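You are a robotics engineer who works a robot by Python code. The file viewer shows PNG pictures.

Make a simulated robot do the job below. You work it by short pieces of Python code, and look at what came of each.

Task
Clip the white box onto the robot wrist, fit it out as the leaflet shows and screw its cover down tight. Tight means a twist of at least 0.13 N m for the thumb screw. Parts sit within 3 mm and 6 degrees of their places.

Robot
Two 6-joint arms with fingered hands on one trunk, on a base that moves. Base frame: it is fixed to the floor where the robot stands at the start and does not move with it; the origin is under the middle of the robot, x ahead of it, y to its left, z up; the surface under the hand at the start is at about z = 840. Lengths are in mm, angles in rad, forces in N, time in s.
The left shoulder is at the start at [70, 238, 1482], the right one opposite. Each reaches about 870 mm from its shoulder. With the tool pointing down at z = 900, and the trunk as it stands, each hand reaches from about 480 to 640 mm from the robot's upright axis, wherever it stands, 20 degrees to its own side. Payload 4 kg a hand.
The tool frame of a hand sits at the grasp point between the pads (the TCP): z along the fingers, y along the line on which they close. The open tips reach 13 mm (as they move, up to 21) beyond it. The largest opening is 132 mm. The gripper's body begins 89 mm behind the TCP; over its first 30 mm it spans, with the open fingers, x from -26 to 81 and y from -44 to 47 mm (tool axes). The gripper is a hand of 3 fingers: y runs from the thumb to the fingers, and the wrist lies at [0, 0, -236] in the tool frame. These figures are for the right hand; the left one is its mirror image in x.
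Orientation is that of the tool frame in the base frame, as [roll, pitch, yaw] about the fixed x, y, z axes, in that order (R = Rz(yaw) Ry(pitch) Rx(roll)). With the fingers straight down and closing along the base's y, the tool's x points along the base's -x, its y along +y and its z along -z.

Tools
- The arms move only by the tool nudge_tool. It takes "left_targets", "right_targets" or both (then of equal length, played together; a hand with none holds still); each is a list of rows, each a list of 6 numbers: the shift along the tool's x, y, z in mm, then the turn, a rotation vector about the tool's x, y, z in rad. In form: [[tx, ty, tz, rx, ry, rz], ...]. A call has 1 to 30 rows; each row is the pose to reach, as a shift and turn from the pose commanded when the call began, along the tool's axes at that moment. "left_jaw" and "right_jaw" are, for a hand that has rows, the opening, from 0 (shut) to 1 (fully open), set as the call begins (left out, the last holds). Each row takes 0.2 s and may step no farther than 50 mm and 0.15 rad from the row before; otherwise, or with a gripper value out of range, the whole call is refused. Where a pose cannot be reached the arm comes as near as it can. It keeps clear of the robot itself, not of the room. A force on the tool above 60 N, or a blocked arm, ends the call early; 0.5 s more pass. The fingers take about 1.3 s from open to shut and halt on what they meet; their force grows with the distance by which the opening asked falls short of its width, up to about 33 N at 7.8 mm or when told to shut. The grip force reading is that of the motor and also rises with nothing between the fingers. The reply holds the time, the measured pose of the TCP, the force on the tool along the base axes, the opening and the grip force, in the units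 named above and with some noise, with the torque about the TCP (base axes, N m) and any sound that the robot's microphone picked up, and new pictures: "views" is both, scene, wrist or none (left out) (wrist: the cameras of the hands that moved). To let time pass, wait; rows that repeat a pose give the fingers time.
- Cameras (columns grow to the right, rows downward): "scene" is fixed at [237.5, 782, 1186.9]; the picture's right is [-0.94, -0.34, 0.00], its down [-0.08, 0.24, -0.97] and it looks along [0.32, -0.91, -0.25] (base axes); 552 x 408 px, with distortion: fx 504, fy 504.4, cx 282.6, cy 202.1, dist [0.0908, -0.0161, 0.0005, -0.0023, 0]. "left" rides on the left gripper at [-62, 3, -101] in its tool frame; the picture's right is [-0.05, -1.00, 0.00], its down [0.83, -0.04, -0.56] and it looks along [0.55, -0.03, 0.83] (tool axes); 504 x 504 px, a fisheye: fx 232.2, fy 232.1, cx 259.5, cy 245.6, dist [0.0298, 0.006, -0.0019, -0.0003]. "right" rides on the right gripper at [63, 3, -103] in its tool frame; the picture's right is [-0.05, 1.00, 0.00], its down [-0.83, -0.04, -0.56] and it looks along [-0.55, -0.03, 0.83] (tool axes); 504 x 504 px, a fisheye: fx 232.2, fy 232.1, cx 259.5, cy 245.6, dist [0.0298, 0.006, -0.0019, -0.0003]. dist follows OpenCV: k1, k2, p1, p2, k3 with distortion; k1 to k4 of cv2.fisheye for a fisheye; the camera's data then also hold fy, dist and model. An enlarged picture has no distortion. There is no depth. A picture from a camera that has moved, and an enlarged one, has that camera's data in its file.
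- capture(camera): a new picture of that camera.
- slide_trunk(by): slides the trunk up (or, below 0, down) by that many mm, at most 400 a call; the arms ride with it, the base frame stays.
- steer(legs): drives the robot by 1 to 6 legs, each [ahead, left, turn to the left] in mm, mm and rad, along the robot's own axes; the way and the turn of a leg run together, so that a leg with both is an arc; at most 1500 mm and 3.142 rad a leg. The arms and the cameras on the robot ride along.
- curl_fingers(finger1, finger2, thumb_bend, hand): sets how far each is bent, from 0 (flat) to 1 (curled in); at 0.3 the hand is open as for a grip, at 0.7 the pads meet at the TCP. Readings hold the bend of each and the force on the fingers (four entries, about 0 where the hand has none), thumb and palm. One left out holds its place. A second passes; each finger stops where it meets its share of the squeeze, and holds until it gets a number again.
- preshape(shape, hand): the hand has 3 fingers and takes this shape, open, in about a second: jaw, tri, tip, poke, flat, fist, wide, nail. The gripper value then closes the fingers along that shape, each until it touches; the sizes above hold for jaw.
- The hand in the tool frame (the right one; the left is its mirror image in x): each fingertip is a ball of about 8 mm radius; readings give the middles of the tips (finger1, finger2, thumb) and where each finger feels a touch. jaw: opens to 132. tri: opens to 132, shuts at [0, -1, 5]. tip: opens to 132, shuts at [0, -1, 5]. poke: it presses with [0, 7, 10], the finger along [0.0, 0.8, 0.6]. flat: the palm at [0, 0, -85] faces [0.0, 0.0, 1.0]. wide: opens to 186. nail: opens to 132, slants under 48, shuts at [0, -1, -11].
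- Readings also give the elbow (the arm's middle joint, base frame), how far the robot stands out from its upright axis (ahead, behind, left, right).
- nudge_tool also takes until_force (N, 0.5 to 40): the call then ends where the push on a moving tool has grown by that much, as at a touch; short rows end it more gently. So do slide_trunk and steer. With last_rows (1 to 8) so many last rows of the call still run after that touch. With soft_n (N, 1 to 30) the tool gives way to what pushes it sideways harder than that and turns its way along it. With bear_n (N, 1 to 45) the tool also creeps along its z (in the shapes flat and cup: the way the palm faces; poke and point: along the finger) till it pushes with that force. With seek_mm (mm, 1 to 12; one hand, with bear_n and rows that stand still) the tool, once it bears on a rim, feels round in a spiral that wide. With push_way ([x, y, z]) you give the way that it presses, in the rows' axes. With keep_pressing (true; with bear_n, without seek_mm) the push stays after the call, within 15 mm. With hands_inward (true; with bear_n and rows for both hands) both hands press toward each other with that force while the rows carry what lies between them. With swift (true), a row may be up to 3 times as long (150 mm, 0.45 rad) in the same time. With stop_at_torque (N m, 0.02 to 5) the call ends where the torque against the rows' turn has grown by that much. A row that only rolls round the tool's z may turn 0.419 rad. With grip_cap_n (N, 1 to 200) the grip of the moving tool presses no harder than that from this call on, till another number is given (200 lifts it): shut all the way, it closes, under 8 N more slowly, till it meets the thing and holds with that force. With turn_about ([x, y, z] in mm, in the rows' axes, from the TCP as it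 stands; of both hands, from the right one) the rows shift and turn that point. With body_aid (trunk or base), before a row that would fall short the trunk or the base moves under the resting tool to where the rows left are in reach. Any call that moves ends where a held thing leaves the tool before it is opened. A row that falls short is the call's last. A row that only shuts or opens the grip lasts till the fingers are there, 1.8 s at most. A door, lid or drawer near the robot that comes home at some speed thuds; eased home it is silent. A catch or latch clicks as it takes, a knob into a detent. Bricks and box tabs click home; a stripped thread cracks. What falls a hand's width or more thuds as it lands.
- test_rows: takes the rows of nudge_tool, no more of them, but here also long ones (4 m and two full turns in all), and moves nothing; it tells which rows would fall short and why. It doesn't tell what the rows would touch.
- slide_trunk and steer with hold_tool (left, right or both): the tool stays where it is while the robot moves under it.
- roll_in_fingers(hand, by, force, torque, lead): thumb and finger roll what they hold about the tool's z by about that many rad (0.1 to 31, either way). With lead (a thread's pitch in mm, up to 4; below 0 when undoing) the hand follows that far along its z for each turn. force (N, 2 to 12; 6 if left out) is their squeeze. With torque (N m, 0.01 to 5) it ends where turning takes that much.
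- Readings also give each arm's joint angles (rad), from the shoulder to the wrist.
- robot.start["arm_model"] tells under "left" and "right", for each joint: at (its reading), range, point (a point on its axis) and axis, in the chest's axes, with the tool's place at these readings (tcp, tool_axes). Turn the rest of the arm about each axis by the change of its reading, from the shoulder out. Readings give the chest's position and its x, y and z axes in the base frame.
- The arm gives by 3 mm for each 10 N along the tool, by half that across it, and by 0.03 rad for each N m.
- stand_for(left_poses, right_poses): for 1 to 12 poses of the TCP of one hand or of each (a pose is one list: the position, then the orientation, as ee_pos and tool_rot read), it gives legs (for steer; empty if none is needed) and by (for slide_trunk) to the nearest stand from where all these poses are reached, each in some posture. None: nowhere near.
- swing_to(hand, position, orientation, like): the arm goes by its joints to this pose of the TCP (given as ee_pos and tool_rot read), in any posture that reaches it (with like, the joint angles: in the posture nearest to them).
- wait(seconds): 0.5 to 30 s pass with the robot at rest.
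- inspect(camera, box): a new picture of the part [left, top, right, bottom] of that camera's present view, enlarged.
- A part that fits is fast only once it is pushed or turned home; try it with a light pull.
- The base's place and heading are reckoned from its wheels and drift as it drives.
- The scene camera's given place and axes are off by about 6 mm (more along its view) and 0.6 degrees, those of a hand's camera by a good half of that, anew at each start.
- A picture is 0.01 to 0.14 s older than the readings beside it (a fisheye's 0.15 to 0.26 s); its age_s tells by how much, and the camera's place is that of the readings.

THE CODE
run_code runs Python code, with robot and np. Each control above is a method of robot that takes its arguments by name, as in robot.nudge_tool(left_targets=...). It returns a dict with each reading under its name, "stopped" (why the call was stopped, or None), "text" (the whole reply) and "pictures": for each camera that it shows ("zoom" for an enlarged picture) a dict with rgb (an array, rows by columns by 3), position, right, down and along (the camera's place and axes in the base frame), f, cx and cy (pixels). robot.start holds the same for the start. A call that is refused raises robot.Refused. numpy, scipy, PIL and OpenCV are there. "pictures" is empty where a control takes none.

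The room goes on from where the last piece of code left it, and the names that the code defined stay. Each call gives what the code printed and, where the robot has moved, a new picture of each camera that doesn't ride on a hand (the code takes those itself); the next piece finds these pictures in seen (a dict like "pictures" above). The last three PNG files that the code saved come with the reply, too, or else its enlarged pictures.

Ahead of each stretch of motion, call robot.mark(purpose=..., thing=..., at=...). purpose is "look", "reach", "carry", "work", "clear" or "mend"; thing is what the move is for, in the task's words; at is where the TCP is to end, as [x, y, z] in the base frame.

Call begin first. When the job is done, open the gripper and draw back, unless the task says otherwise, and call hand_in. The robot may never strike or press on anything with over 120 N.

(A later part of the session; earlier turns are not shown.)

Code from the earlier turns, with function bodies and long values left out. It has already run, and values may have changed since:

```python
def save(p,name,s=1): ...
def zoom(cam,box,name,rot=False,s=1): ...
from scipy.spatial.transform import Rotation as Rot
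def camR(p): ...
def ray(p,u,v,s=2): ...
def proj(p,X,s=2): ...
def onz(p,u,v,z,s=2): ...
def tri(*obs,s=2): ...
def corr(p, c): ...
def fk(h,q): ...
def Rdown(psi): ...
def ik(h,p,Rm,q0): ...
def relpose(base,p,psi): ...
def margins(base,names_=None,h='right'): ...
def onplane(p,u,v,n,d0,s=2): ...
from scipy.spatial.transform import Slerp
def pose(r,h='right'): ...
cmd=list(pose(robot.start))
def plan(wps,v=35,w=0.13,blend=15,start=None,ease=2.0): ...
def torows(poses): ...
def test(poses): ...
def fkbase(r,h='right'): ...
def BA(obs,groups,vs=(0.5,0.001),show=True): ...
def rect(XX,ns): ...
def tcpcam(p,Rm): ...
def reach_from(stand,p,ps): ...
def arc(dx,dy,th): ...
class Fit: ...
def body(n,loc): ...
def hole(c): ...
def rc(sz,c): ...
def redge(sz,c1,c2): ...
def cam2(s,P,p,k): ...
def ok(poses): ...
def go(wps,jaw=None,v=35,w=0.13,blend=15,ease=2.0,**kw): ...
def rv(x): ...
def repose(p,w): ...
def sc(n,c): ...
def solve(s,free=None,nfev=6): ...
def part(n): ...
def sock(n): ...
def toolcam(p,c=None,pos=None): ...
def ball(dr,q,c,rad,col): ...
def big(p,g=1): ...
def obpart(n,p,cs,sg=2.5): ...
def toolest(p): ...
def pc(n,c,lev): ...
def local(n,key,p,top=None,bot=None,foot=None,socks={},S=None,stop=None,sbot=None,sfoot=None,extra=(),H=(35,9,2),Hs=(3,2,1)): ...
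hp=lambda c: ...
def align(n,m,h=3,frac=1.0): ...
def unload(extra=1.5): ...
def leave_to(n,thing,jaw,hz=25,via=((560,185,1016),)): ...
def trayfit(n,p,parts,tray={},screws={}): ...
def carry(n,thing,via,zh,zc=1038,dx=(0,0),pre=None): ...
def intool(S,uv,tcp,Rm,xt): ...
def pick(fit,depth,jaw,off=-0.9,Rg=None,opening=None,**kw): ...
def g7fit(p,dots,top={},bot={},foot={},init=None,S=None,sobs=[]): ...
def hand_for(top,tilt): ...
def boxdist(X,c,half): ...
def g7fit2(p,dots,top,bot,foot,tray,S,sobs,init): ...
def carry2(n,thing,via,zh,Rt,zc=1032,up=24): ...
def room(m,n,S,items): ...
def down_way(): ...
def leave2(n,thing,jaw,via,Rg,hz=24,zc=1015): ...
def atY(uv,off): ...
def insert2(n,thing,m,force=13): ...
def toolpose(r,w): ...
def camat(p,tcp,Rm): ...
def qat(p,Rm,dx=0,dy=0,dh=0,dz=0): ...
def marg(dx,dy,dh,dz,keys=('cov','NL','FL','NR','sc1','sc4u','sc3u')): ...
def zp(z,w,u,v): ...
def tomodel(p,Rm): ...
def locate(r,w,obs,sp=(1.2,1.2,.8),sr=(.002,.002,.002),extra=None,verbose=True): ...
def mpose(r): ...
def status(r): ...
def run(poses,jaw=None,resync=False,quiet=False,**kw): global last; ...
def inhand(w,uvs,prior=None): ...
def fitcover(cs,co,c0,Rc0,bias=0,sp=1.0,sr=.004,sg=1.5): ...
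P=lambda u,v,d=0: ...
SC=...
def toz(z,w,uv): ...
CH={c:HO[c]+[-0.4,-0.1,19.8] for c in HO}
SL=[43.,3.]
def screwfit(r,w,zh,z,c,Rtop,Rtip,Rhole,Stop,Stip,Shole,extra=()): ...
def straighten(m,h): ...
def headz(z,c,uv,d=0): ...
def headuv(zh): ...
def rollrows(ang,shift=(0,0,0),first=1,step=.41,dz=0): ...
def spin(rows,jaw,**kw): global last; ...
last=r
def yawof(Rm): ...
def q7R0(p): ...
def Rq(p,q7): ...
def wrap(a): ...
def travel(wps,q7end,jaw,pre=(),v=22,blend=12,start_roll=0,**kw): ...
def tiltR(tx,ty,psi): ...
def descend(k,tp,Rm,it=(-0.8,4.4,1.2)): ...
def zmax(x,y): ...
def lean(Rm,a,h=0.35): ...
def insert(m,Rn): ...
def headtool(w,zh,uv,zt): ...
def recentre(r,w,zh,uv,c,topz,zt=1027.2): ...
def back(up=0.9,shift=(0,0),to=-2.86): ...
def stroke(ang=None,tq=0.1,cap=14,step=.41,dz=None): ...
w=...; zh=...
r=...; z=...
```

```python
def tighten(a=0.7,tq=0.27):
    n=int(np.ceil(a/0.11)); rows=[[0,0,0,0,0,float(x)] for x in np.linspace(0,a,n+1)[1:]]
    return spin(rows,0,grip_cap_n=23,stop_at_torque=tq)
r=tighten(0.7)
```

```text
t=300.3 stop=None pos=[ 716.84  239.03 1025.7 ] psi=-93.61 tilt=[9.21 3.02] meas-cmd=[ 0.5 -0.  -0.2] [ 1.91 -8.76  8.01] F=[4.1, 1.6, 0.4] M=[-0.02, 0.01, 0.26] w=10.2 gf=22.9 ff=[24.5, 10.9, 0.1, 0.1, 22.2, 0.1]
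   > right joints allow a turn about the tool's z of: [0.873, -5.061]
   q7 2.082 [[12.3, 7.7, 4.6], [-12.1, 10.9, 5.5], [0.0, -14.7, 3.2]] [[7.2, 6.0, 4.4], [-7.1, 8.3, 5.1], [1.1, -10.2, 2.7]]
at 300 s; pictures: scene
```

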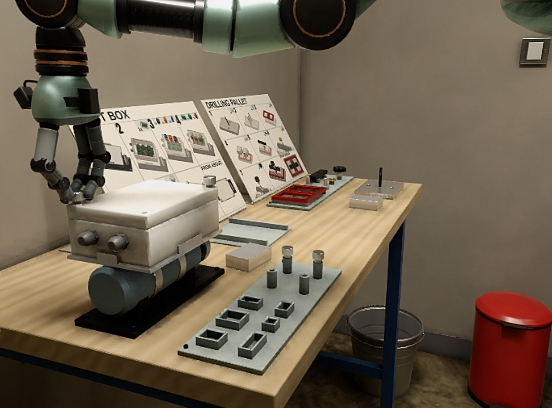

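```python
cmd[1]=tiltR(3.5,1.8,np.radians(-93.6)); cmd[0]=np.array([716.4,239.0,1025.8])
Rg=Rq(SC['sc2'],-2.75); g=SC['sc2']-4.0*Rg[:,1]
robot.mark(purpose='reach',thing='thumb screw',at=(g+[0,0,1.5]).round(0).tolist())
p0=cmd[0].copy()
r=travel([p0+[0,0,32],[600,121,1050],[535,55,1046],g+[0,0,80],g+[0,0,22]],-2.75,33/132,pre=[p0],v=30,start_roll=1,swift=True)
w=robot.capture(camera='right')['pictures']['right']; save(w,'b.png',2)
zh=zoom('right',[205,165,315,275],'c.png',s=2)
z=zoom('scene',[55,155,235,290],'a.png',s=2)
```

```text
18 rows, roll -5.0
t=305.9 stop=None pos=[495.32  17.56 915.5 ] psi=-167.41 tilt=[-1.89  5.73] meas-cmd=[-0.71  4.5   0.8 ] [ 3.93  5.42 -8.24] F=[0.3, -0.2, 0.6] M=[0.06, 0.0, 0.03] w=33.4 gf=0.0 ff=[0.0, 0.0, 0.1, 0.1, 0.1, 0.0]
   > right joints allow a turn about the tool's z of: [5.76, -0.175]
   q7 -2.74 [[12.1, 24.2, 4.7], [-12.1, 24.1, 5.5], [-0.3, -25.6, 4.0]] None
at 306 s; pictures: scene, b.png, c.png, a.png
```

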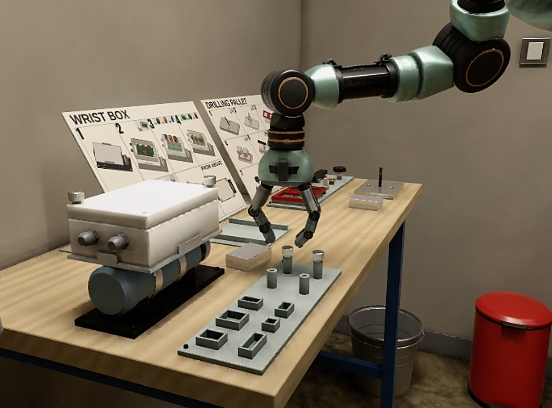

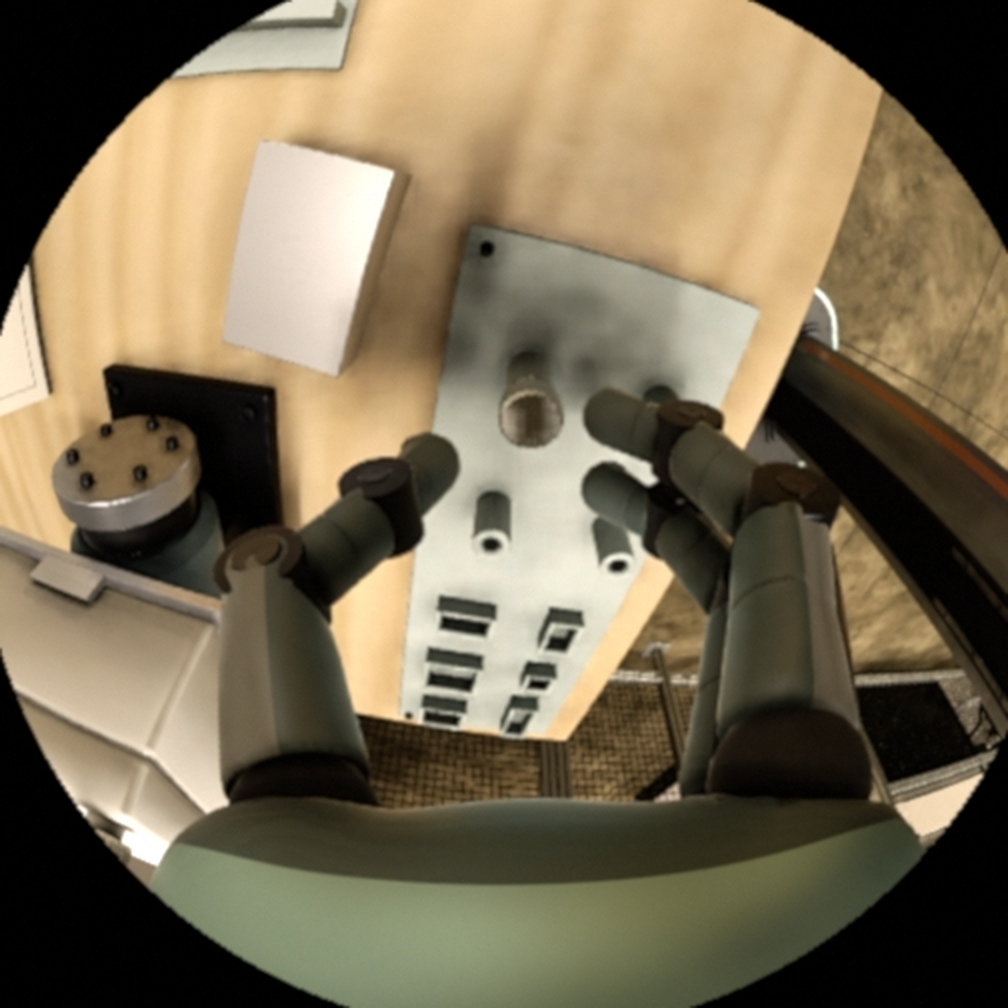

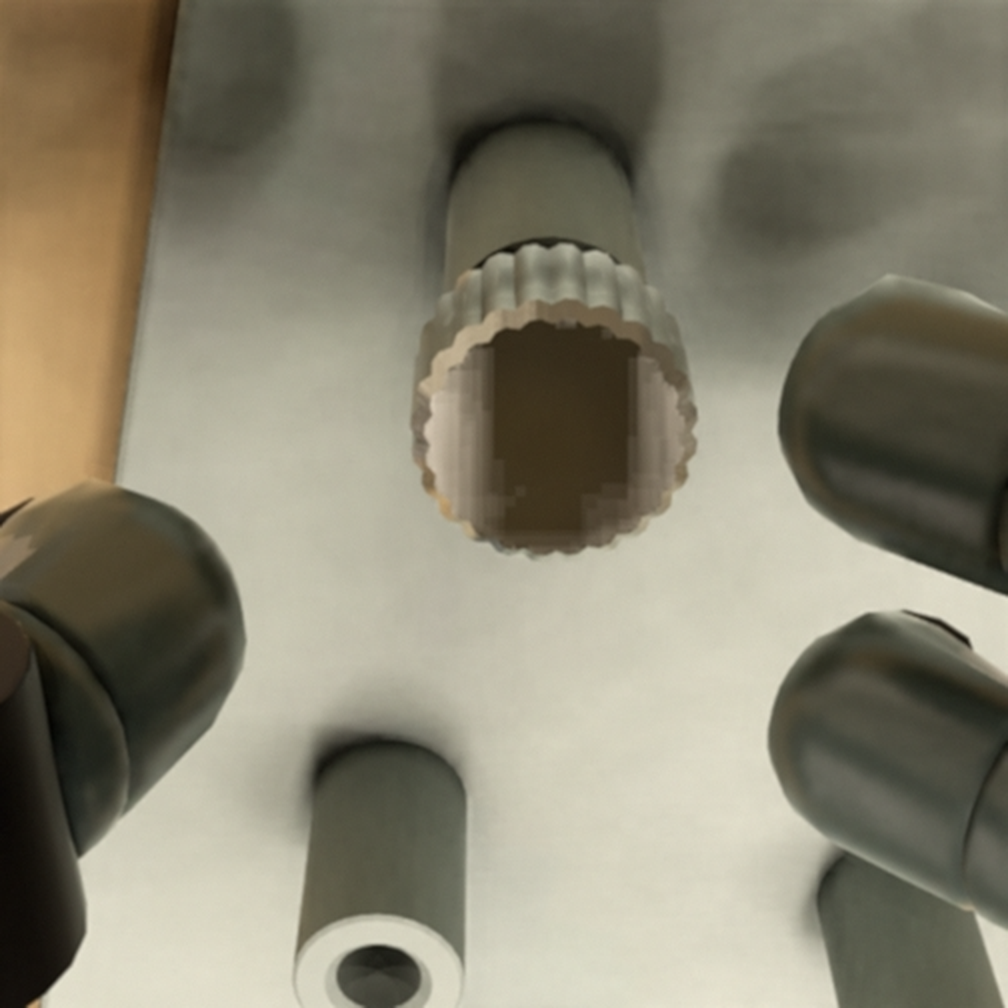

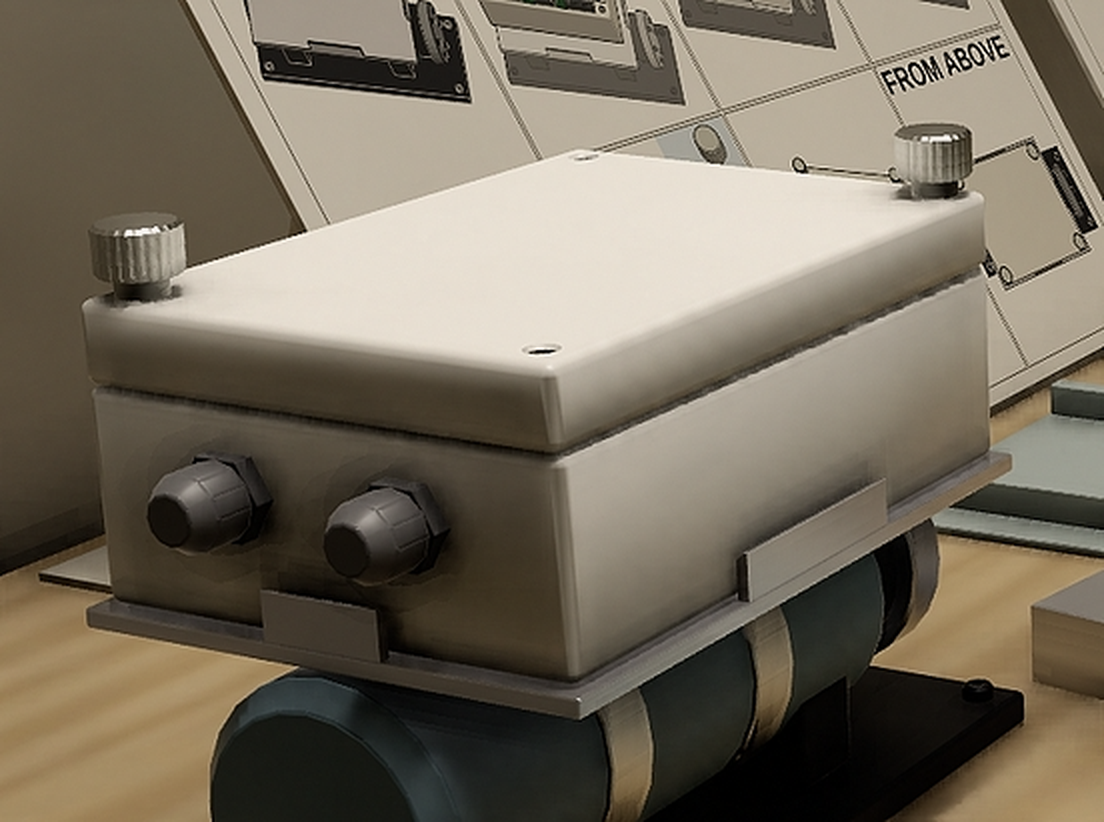

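```python
def descend2(r,w,zh,uv,k,it=(-1.1,4.0,1.3)):
    tp,Rm=tomodel(*toolpose(r,w)); tp[2]=(2*tp[2]+cmd[0][2])/3
    Rm=Slerp([0,1],Rot.from_matrix([Rm,cmd[1]]))(.4).as_matrix()
    e=headtool(w,zh,uv,tp[2]-SC[k][2]); hd=tp+Rm@e; print('head in tool',e,'world',hd,SC[k])
    Rg=Rdown(yawof(Rm)); cmd[0]=tp.copy(); cmd[1]=Rm.copy(); g=hd-Rg@np.array(it); S_=Slerp([0,1],Rot.from_matrix([Rm,Rg]))
    return run([(tp+(g-tp)*f,S_(f).as_matrix()) for f in (.35,.75,1)])
r=descend2(r,w,zh,(553,436),'sc2'); w=robot.capture(camera='right')['pictures']['right']
zh=zoom('right',[205,165,315,275],'c.png',s=2)
print(toz(zh,w,proj(camat(w,np.zeros(3),np.eye(3)),np.array([-1.1,4.0,1.3]))[0]))
z=zoom('scene',[255,225,325,277],'a.png',s=2)
```

```text
head in tool [ 2.89  3.24 22.79] world [492.08  13.2  892.69] [492.1  12.3 892.7]
t=307.1 stop=None pos=[495.31  11.46 892.7 ] psi=-167.29 tilt=[-1.33 -1.33] meas-cmd=[-0.91 -1.56 -1.29] [-1.33  1.33 -1.44] F=[-0.5, 0.1, 0.4] M=[-0.01, 0.02, 0.02] w=33.4 gf=0.0 ff=[0.0, 0.1, 0.0, 0.1, 0.0, 0.0]
   > right joints allow a turn about the tool's z of: [5.76, -0.175]
[576.32 648.88]
at 307 s; pictures: scene, c.png, a.png
```

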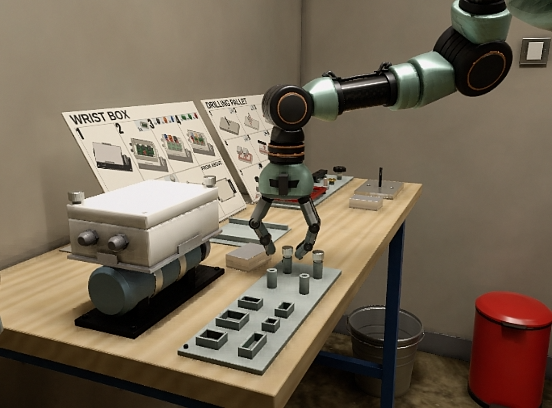

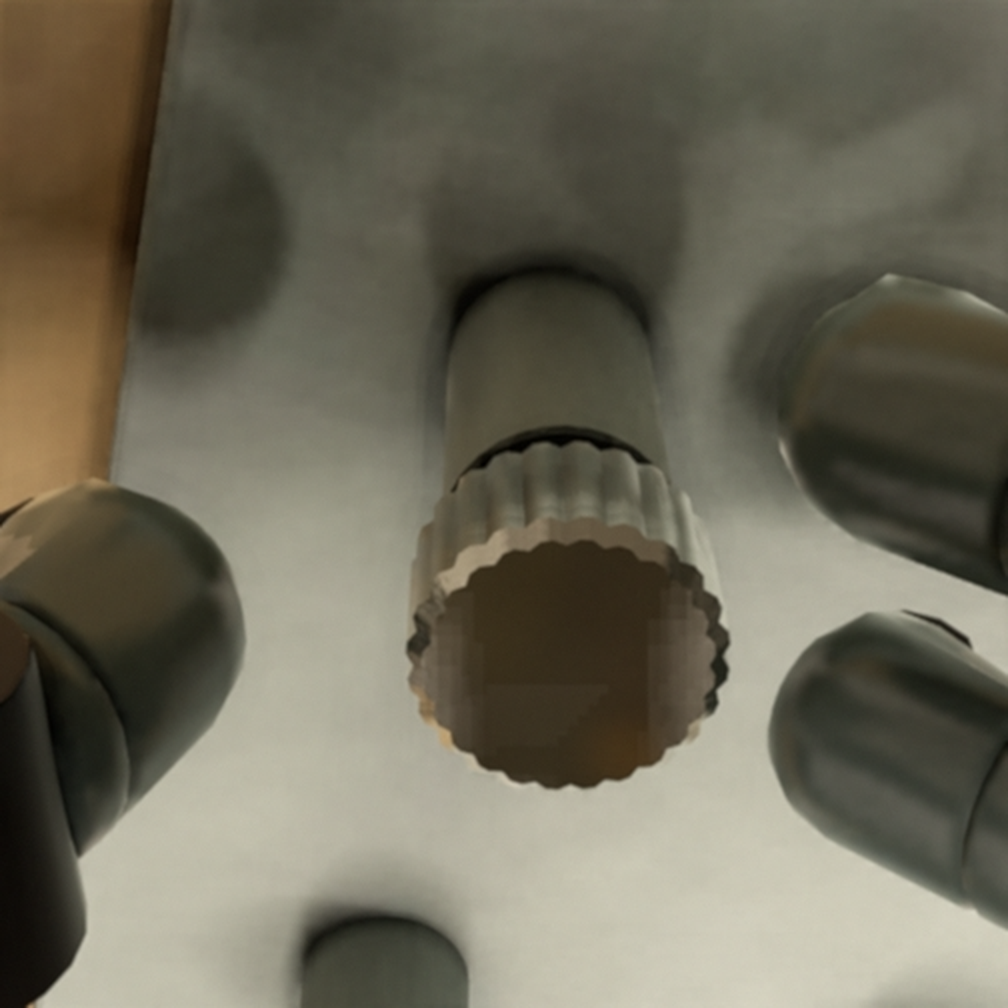

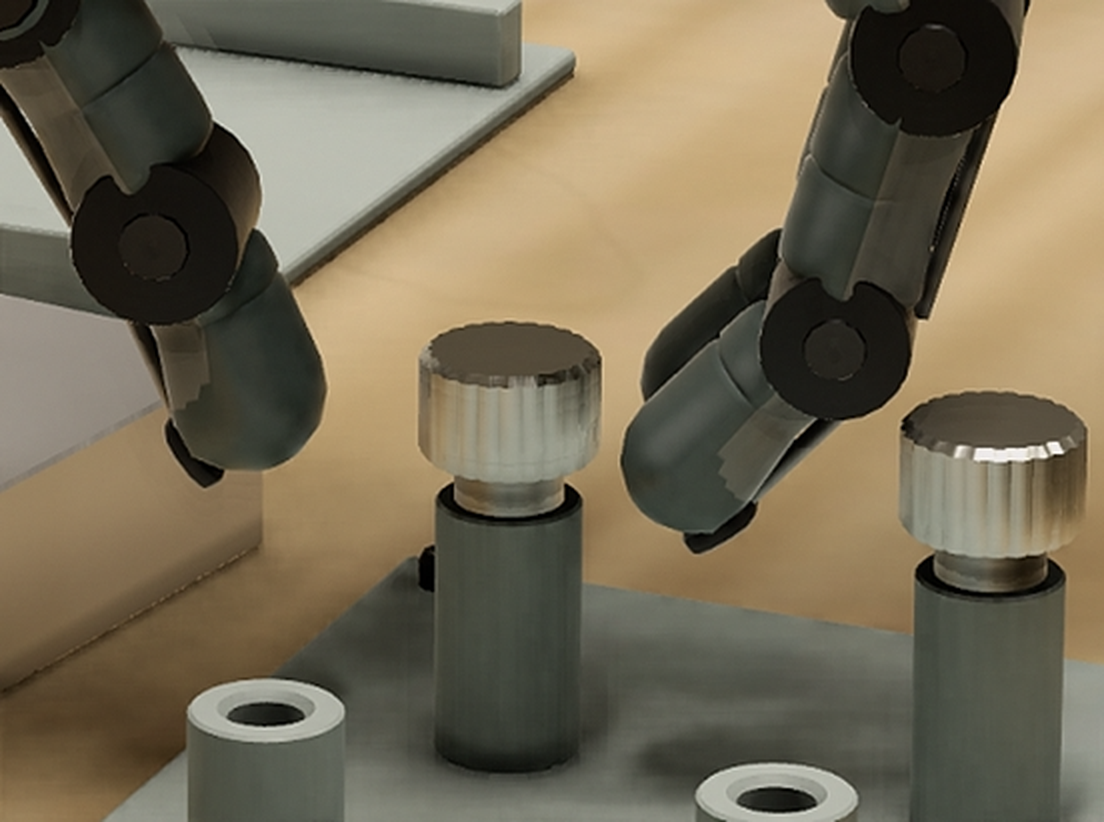

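```python
r=spin([[0,0,0,0,0,0]]*2,0,grip_cap_n=15)
zh=zoom('right',[205,165,315,275],'c.png',s=2)
p0=cmd[0].copy(); Rc=cmd[1]
Rh=Rq(CH['NL']+[0,0,57],-2.85); t=CH['NL']+[.9,0,0]-Rh@np.array([0,3.6,0])+[0,0,56]
pp=[(p0+[0,0,4],Rc),(p0+[0,0,13],Rc),(p0+[0,0,28],Rc)]
pp+=plan([(p0+[0,2,70],Rc),(np.array([525,120,1050.]),lean(Rh,.14)),(np.array([570,205,1068.]),lean(Rh,.09)),(t,Rh)],v=34,blend=14,start=pp[-1],ease=1.8)
ok(pp); print(np.array([p for p,_ in pp]).round(0))
```

```text
t=308.9 stop=None pos=[495.31  11.46 893.  ] psi=-167.29 tilt=[-1.33 -1.33] meas-cmd=[-0.91 -1.56 -0.99] [-1.33  1.33 -1.44] F=[0.3, 0.2, -0.5] M=[0.01, 0.03, -0.01] w=10.0 gf=10.5 ff=[3.5, 6.9, 0.0, 0.0, 9.6, 0.0]
   > right joints allow a turn about the tool's z of: [5.76, -0.175]
   q7 -2.78 [[11.8, 12.1, 5.4], [-12.5, 14.0, 6.2], [-0.6, -13.6, 4.3]] [[6.8, 9.2, 5.5], [-7.3, 9.2, 6.3], [-0.4, -7.4, 3.9]]
[[ 496.   13.  898.]
 [ 496.   13.  907.]
 [ 496.   13.  922.]
 [ 496.   13.  931.]
 [ 497.   17.  957.]
 [ 502.   36.  981.]
 [ 509.   61. 1002.]
 [ 516.   86. 1022.]
 [ 523.  111. 1042.]
 [ 535.  138. 1054.]
 [ 550.  167. 1060.]
 [ 565.  195. 1065.]
 [ 585.  220. 1065.]
 [ 605.  240. 1062.]
 [ 611.  246. 1061.]]
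at 309 s; pictures: scene, c.png
```

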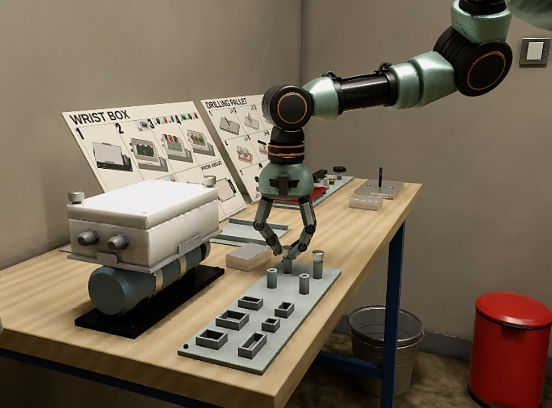

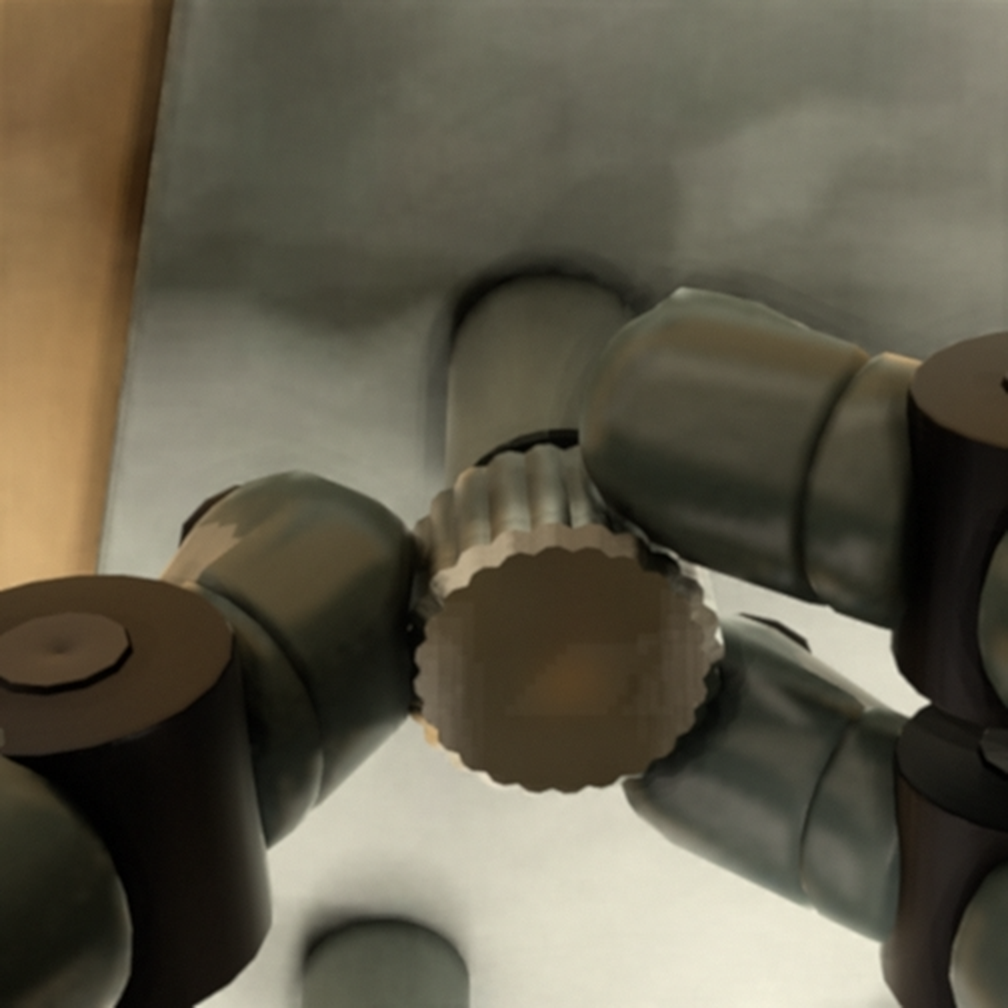

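```python
robot.mark(purpose='carry',thing='thumb screw',at=[float(round(t[0])),float(round(t[1])),1027])
r=run(pp); print(r['right_fingertips'],r.get('right_touch'),r['right_joint angles'])
w=robot.capture(camera='right')['pictures']['right']; save(w,'b.png',2)
zh=zoom('right',[205,165,315,275],'c.png',s=2)
z=zoom('scene',[90,148,190,223],'a.png',s=2)
```

```text
t=313.1 stop=None pos=[ 611.94  244.04 1059.  ] psi=-168.09 tilt=[ 6.86 -0.6 ] meas-cmd=[ 1.04 -2.34 -2.17] [-0.6  -6.86 -0.42] F=[0.6, 0.7, 0.3] M=[0.0, 0.04, -0.04] w=11.2 gf=10.4 ff=[4.2, 7.0, 0.0, 0.0, 9.7, 0.0]
   > right joints allow a turn about the tool's z of: [5.76, 0.0]
[[11.7, 11.8, 4.1], [-11.5, 14.2, 4.8], [-0.6, -13.6, 4.3]] [[7.7, 7.4, 4.0], [-8.0, 8.5, 4.8], [-1.0, -6.6, 4.3]] [0.414, -0.042, 0.0, 1.559, -0.047, -1.963, -2.855]
at 313 s; pictures: scene, b.png, c.png, a.png
```

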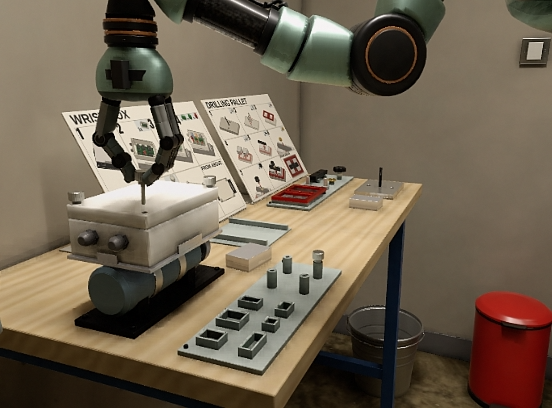

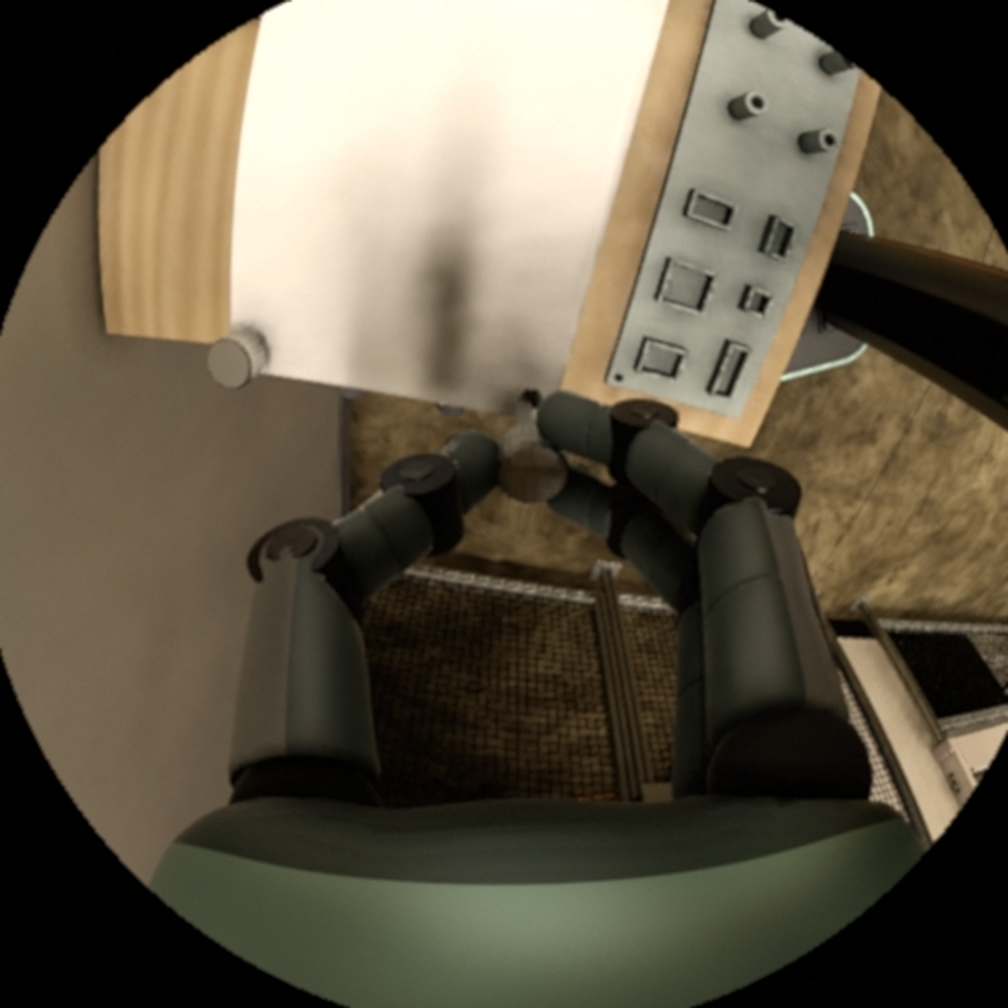

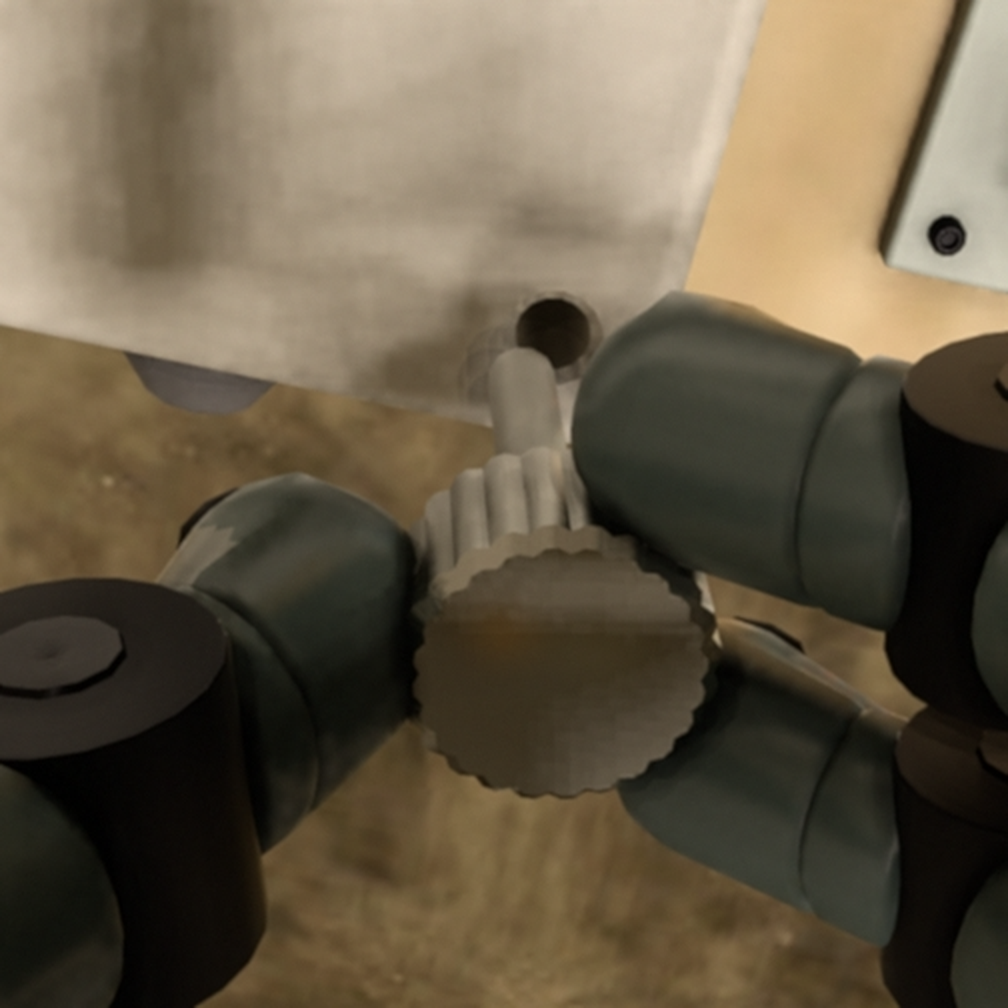

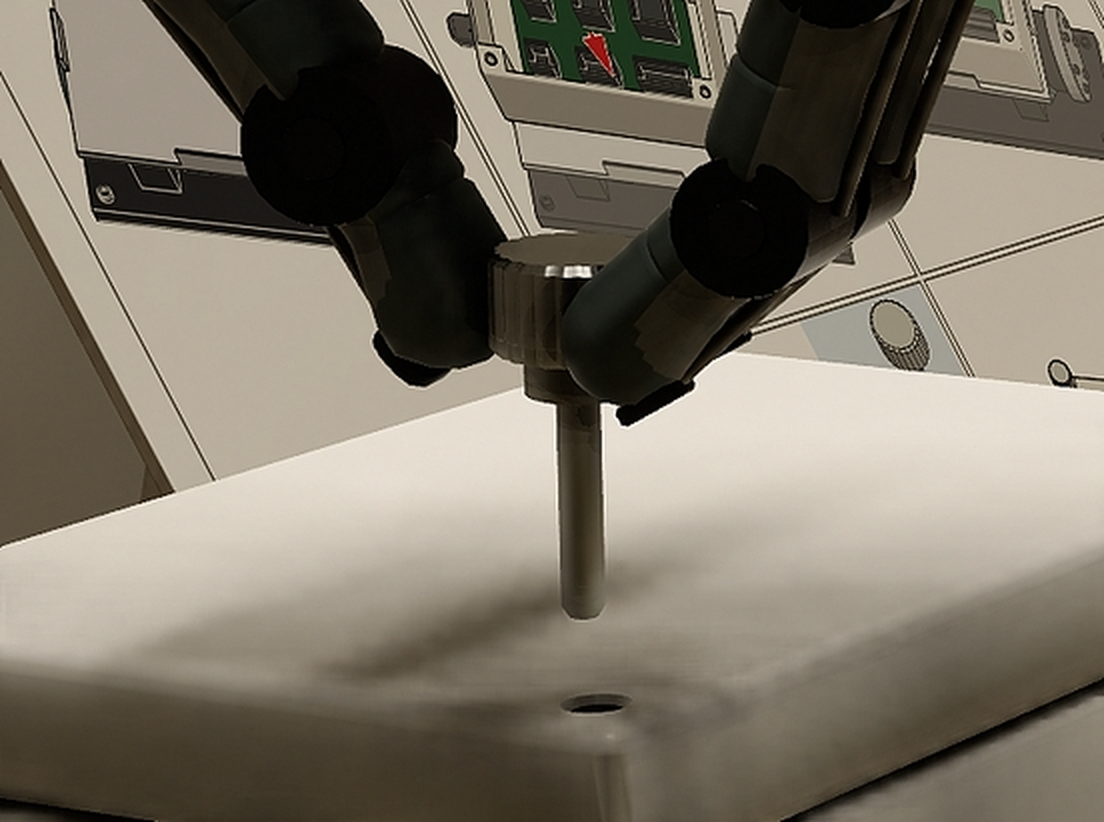

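```python
CH['NL']=CH['NL']+[1.0,0.3,0]
SL[:]=[43.8,.3]
m=screwfit(r,w,zh,z,'NL',(561,672),(521,376),(553,336),(575,251),(583,614),(596,704),extra=[(CH['FL']+[0.7,0,16.6],(229,363))])
```

```text
res [ 1.3 -0.6  1.9 -1.1 -2.1  0.8 -1.   1.3 -1.8 -0.6 -1.3  0.2] dx [-0.05 -0.34  0.49] bias [ 0.57 -0.29]
tip-hole [ 2.02 -1.11 10.42] axis [-48.5    2.38] L 43.601734703428605 top in tool [-1.94  3.18  0.21] tcp [ 610.9   243.7  1059.38]
at 313 s; pictures: none, as the robot has not moved
```

```python
cmd[0]=m['tcp'].copy(); m2=dict(m); m2['ax']=np.r_[m['ax'][:2]*.75,m['ax'][2]]; t,Rn=straighten(m2,2.8)
pp=plan([(t,Rn)],v=5,w=.02,ease=1); ok(pp)
r=run(pp); print(r['right_joint angles']); w=robot.capture(camera='right')['pictures']['right']
zh=zoom('right',[205,165,315,275],'c.png',s=2)
z=zoom('scene',[90,148,190,223],'a.png',s=2)
```

```text
t=314.8 stop=None pos=[ 611.55  247.24 1052.7 ] psi=-168.08 tilt=[-29.83   2.9 ] meas-cmd=[1.08 2.51 1.02] [ 1.11 -6.55 -0.33] F=[-0.2, -0.5, 0.2] M=[0.02, 0.0, 0.0] w=11.2 gf=10.9 ff=[4.2, 7.0, 0.1, 0.0, 9.8, 0.0]
   > right joints allow a turn about the tool's z of: [5.76, -0.175]
[0.435, -0.03, 0.0, 1.506, -0.012, -1.963, -2.845]
at 315 s; pictures: scene, c.png, a.png
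```

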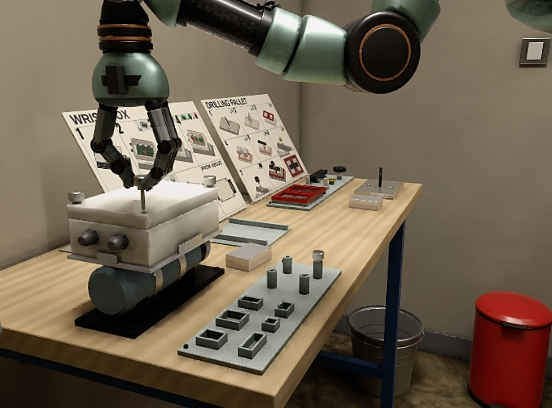

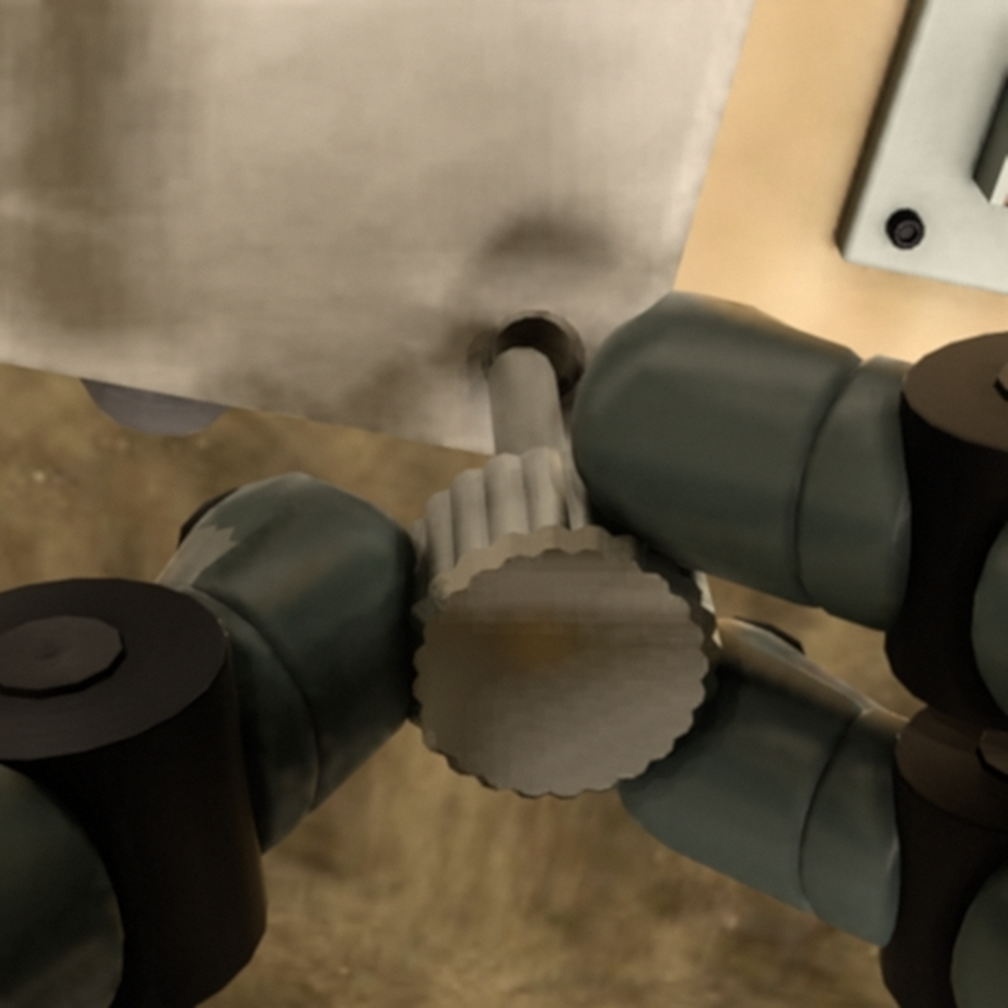

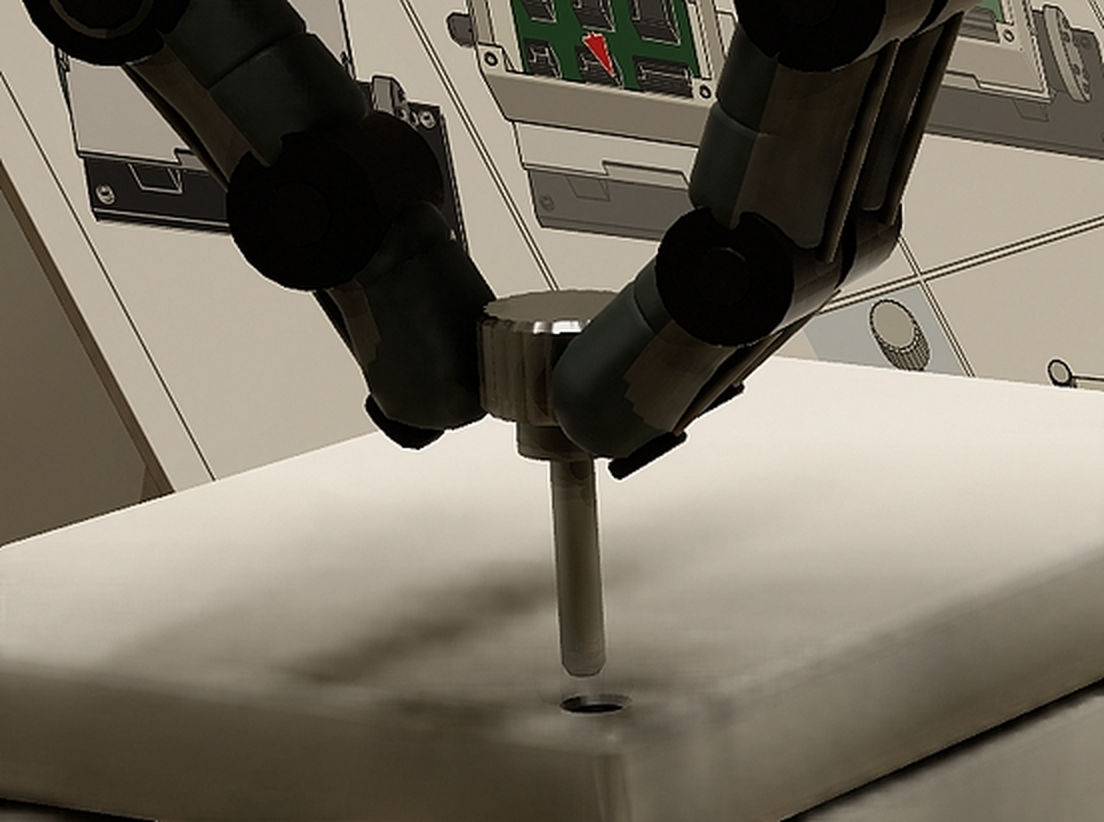

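```python
m=screwfit(r,w,zh,z,'NL',(561,672),(521,376),(534,358),(566,308),(584,671),(596,704))
m['H']=m['H']+[-.3,0,0]
r=insert(m,Rn); w=robot.capture(camera='right')['pictures']['right']
zh=zoom('right',[205,165,315,275],'c.png',s=2)
z=zoom('scene',[90,148,190,223],'a.png',s=2)
```

```text
res [-0.   0.1 -0.3 -0.1  0.2 -0.2  0.1 -0.4  0.1  0.4] dx [ 0.22 -1.82 -0.22] bias [ 0.57 -0.29]
tip-hole [1.3  0.04 3.82] axis [-15.81  -2.87] L 43.55810406080369 top in tool [-2.21  3.01  0.5 ] tcp [ 611.51  244.31 1052.92]
t=317.1 stop=stopped in row 9 (right hand): the force on the tool changed by as much as was asked; the commanded pose now lies on the row's line, as far along as the tool got pos=[ 608.04  244.14 1026.7 ] psi=-168.14 tilt=[-34.51   0.93] meas-cmd=[-1.86 -0.13  4.09] [-0.9  -1.87 -1.28] F=[0.0, -0.6, 1.5] M=[-0.02, -0.01, 0.0] w=10.1 gf=11.4 ff=[5.0, 7.6, 0.0, 0.0, 10.4, 0.1]
   > right joints allow a turn about the tool's z of: [5.76, -0.175]
   > stopped in row 9 (right hand): the force on the tool changed by as much as was asked; the commanded pose now lies on the row's line, as far along as the tool got
[[11.1, 11.8, 5.0], [-11.6, 13.1, 5.1], [0.6, -14.0, 3.9]] [[6.7, 8.4, 4.5], [-7.8, 8.5, 4.6], [-1.2, -7.3, 3.5]]
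at 317 s; pictures: scene, c.png, a.png
```

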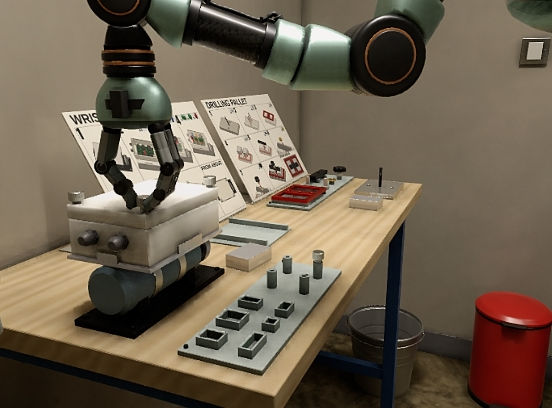

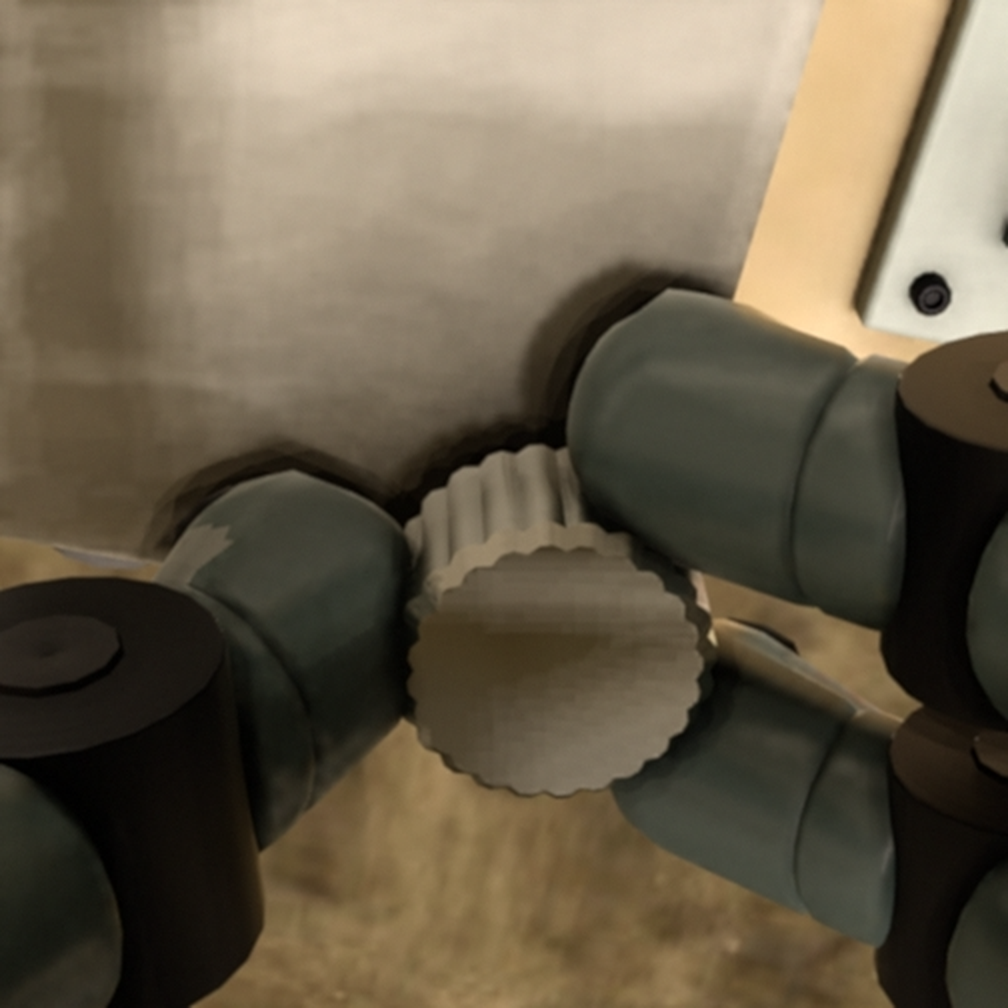

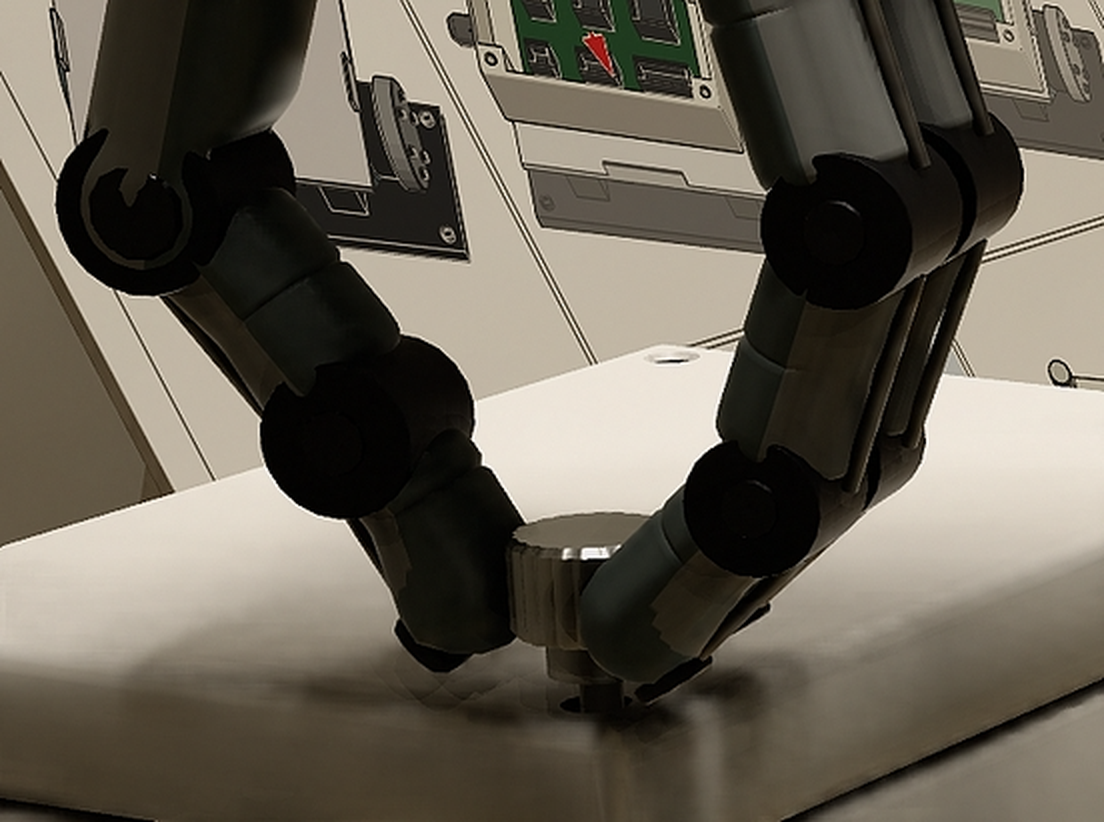

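```python
print(headz(z,'NL',(594,533)))
r=recentre(r,w,zh,(555,671),'NL',1025.7); w=robot.capture(camera='right')['pictures']['right']
zh=zoom('right',[205,165,315,275],'c.png',s=2)
z=zoom('scene',[118,185,168,222],'a.png',s=2)
```

```text
[-0.78 -0.55 20.57]
head in tool [-1.27  2.66  0.92] world [ 605.33  245.32 1025.8 ] [ 607.48  245.94 1005.17]
t=318.3 stop=None pos=[ 605.05  246.95 1026.8 ] psi=-168.15 tilt=[-1.61  4.77] meas-cmd=[-0.58  1.56 -0.4 ] [ 4.77  1.61 -0.76] F=[0.4, 0.8, 0.5] M=[0.05, -0.01, 0.02] w=22.9 gf=0.1 ff=[0.0, 0.0, 0.0, 0.1, 0.0, 0.1]
   > right joints allow a turn about the tool's z of: [5.76, 0.0]
at 318 s; pictures: scene, c.png, a.png
```

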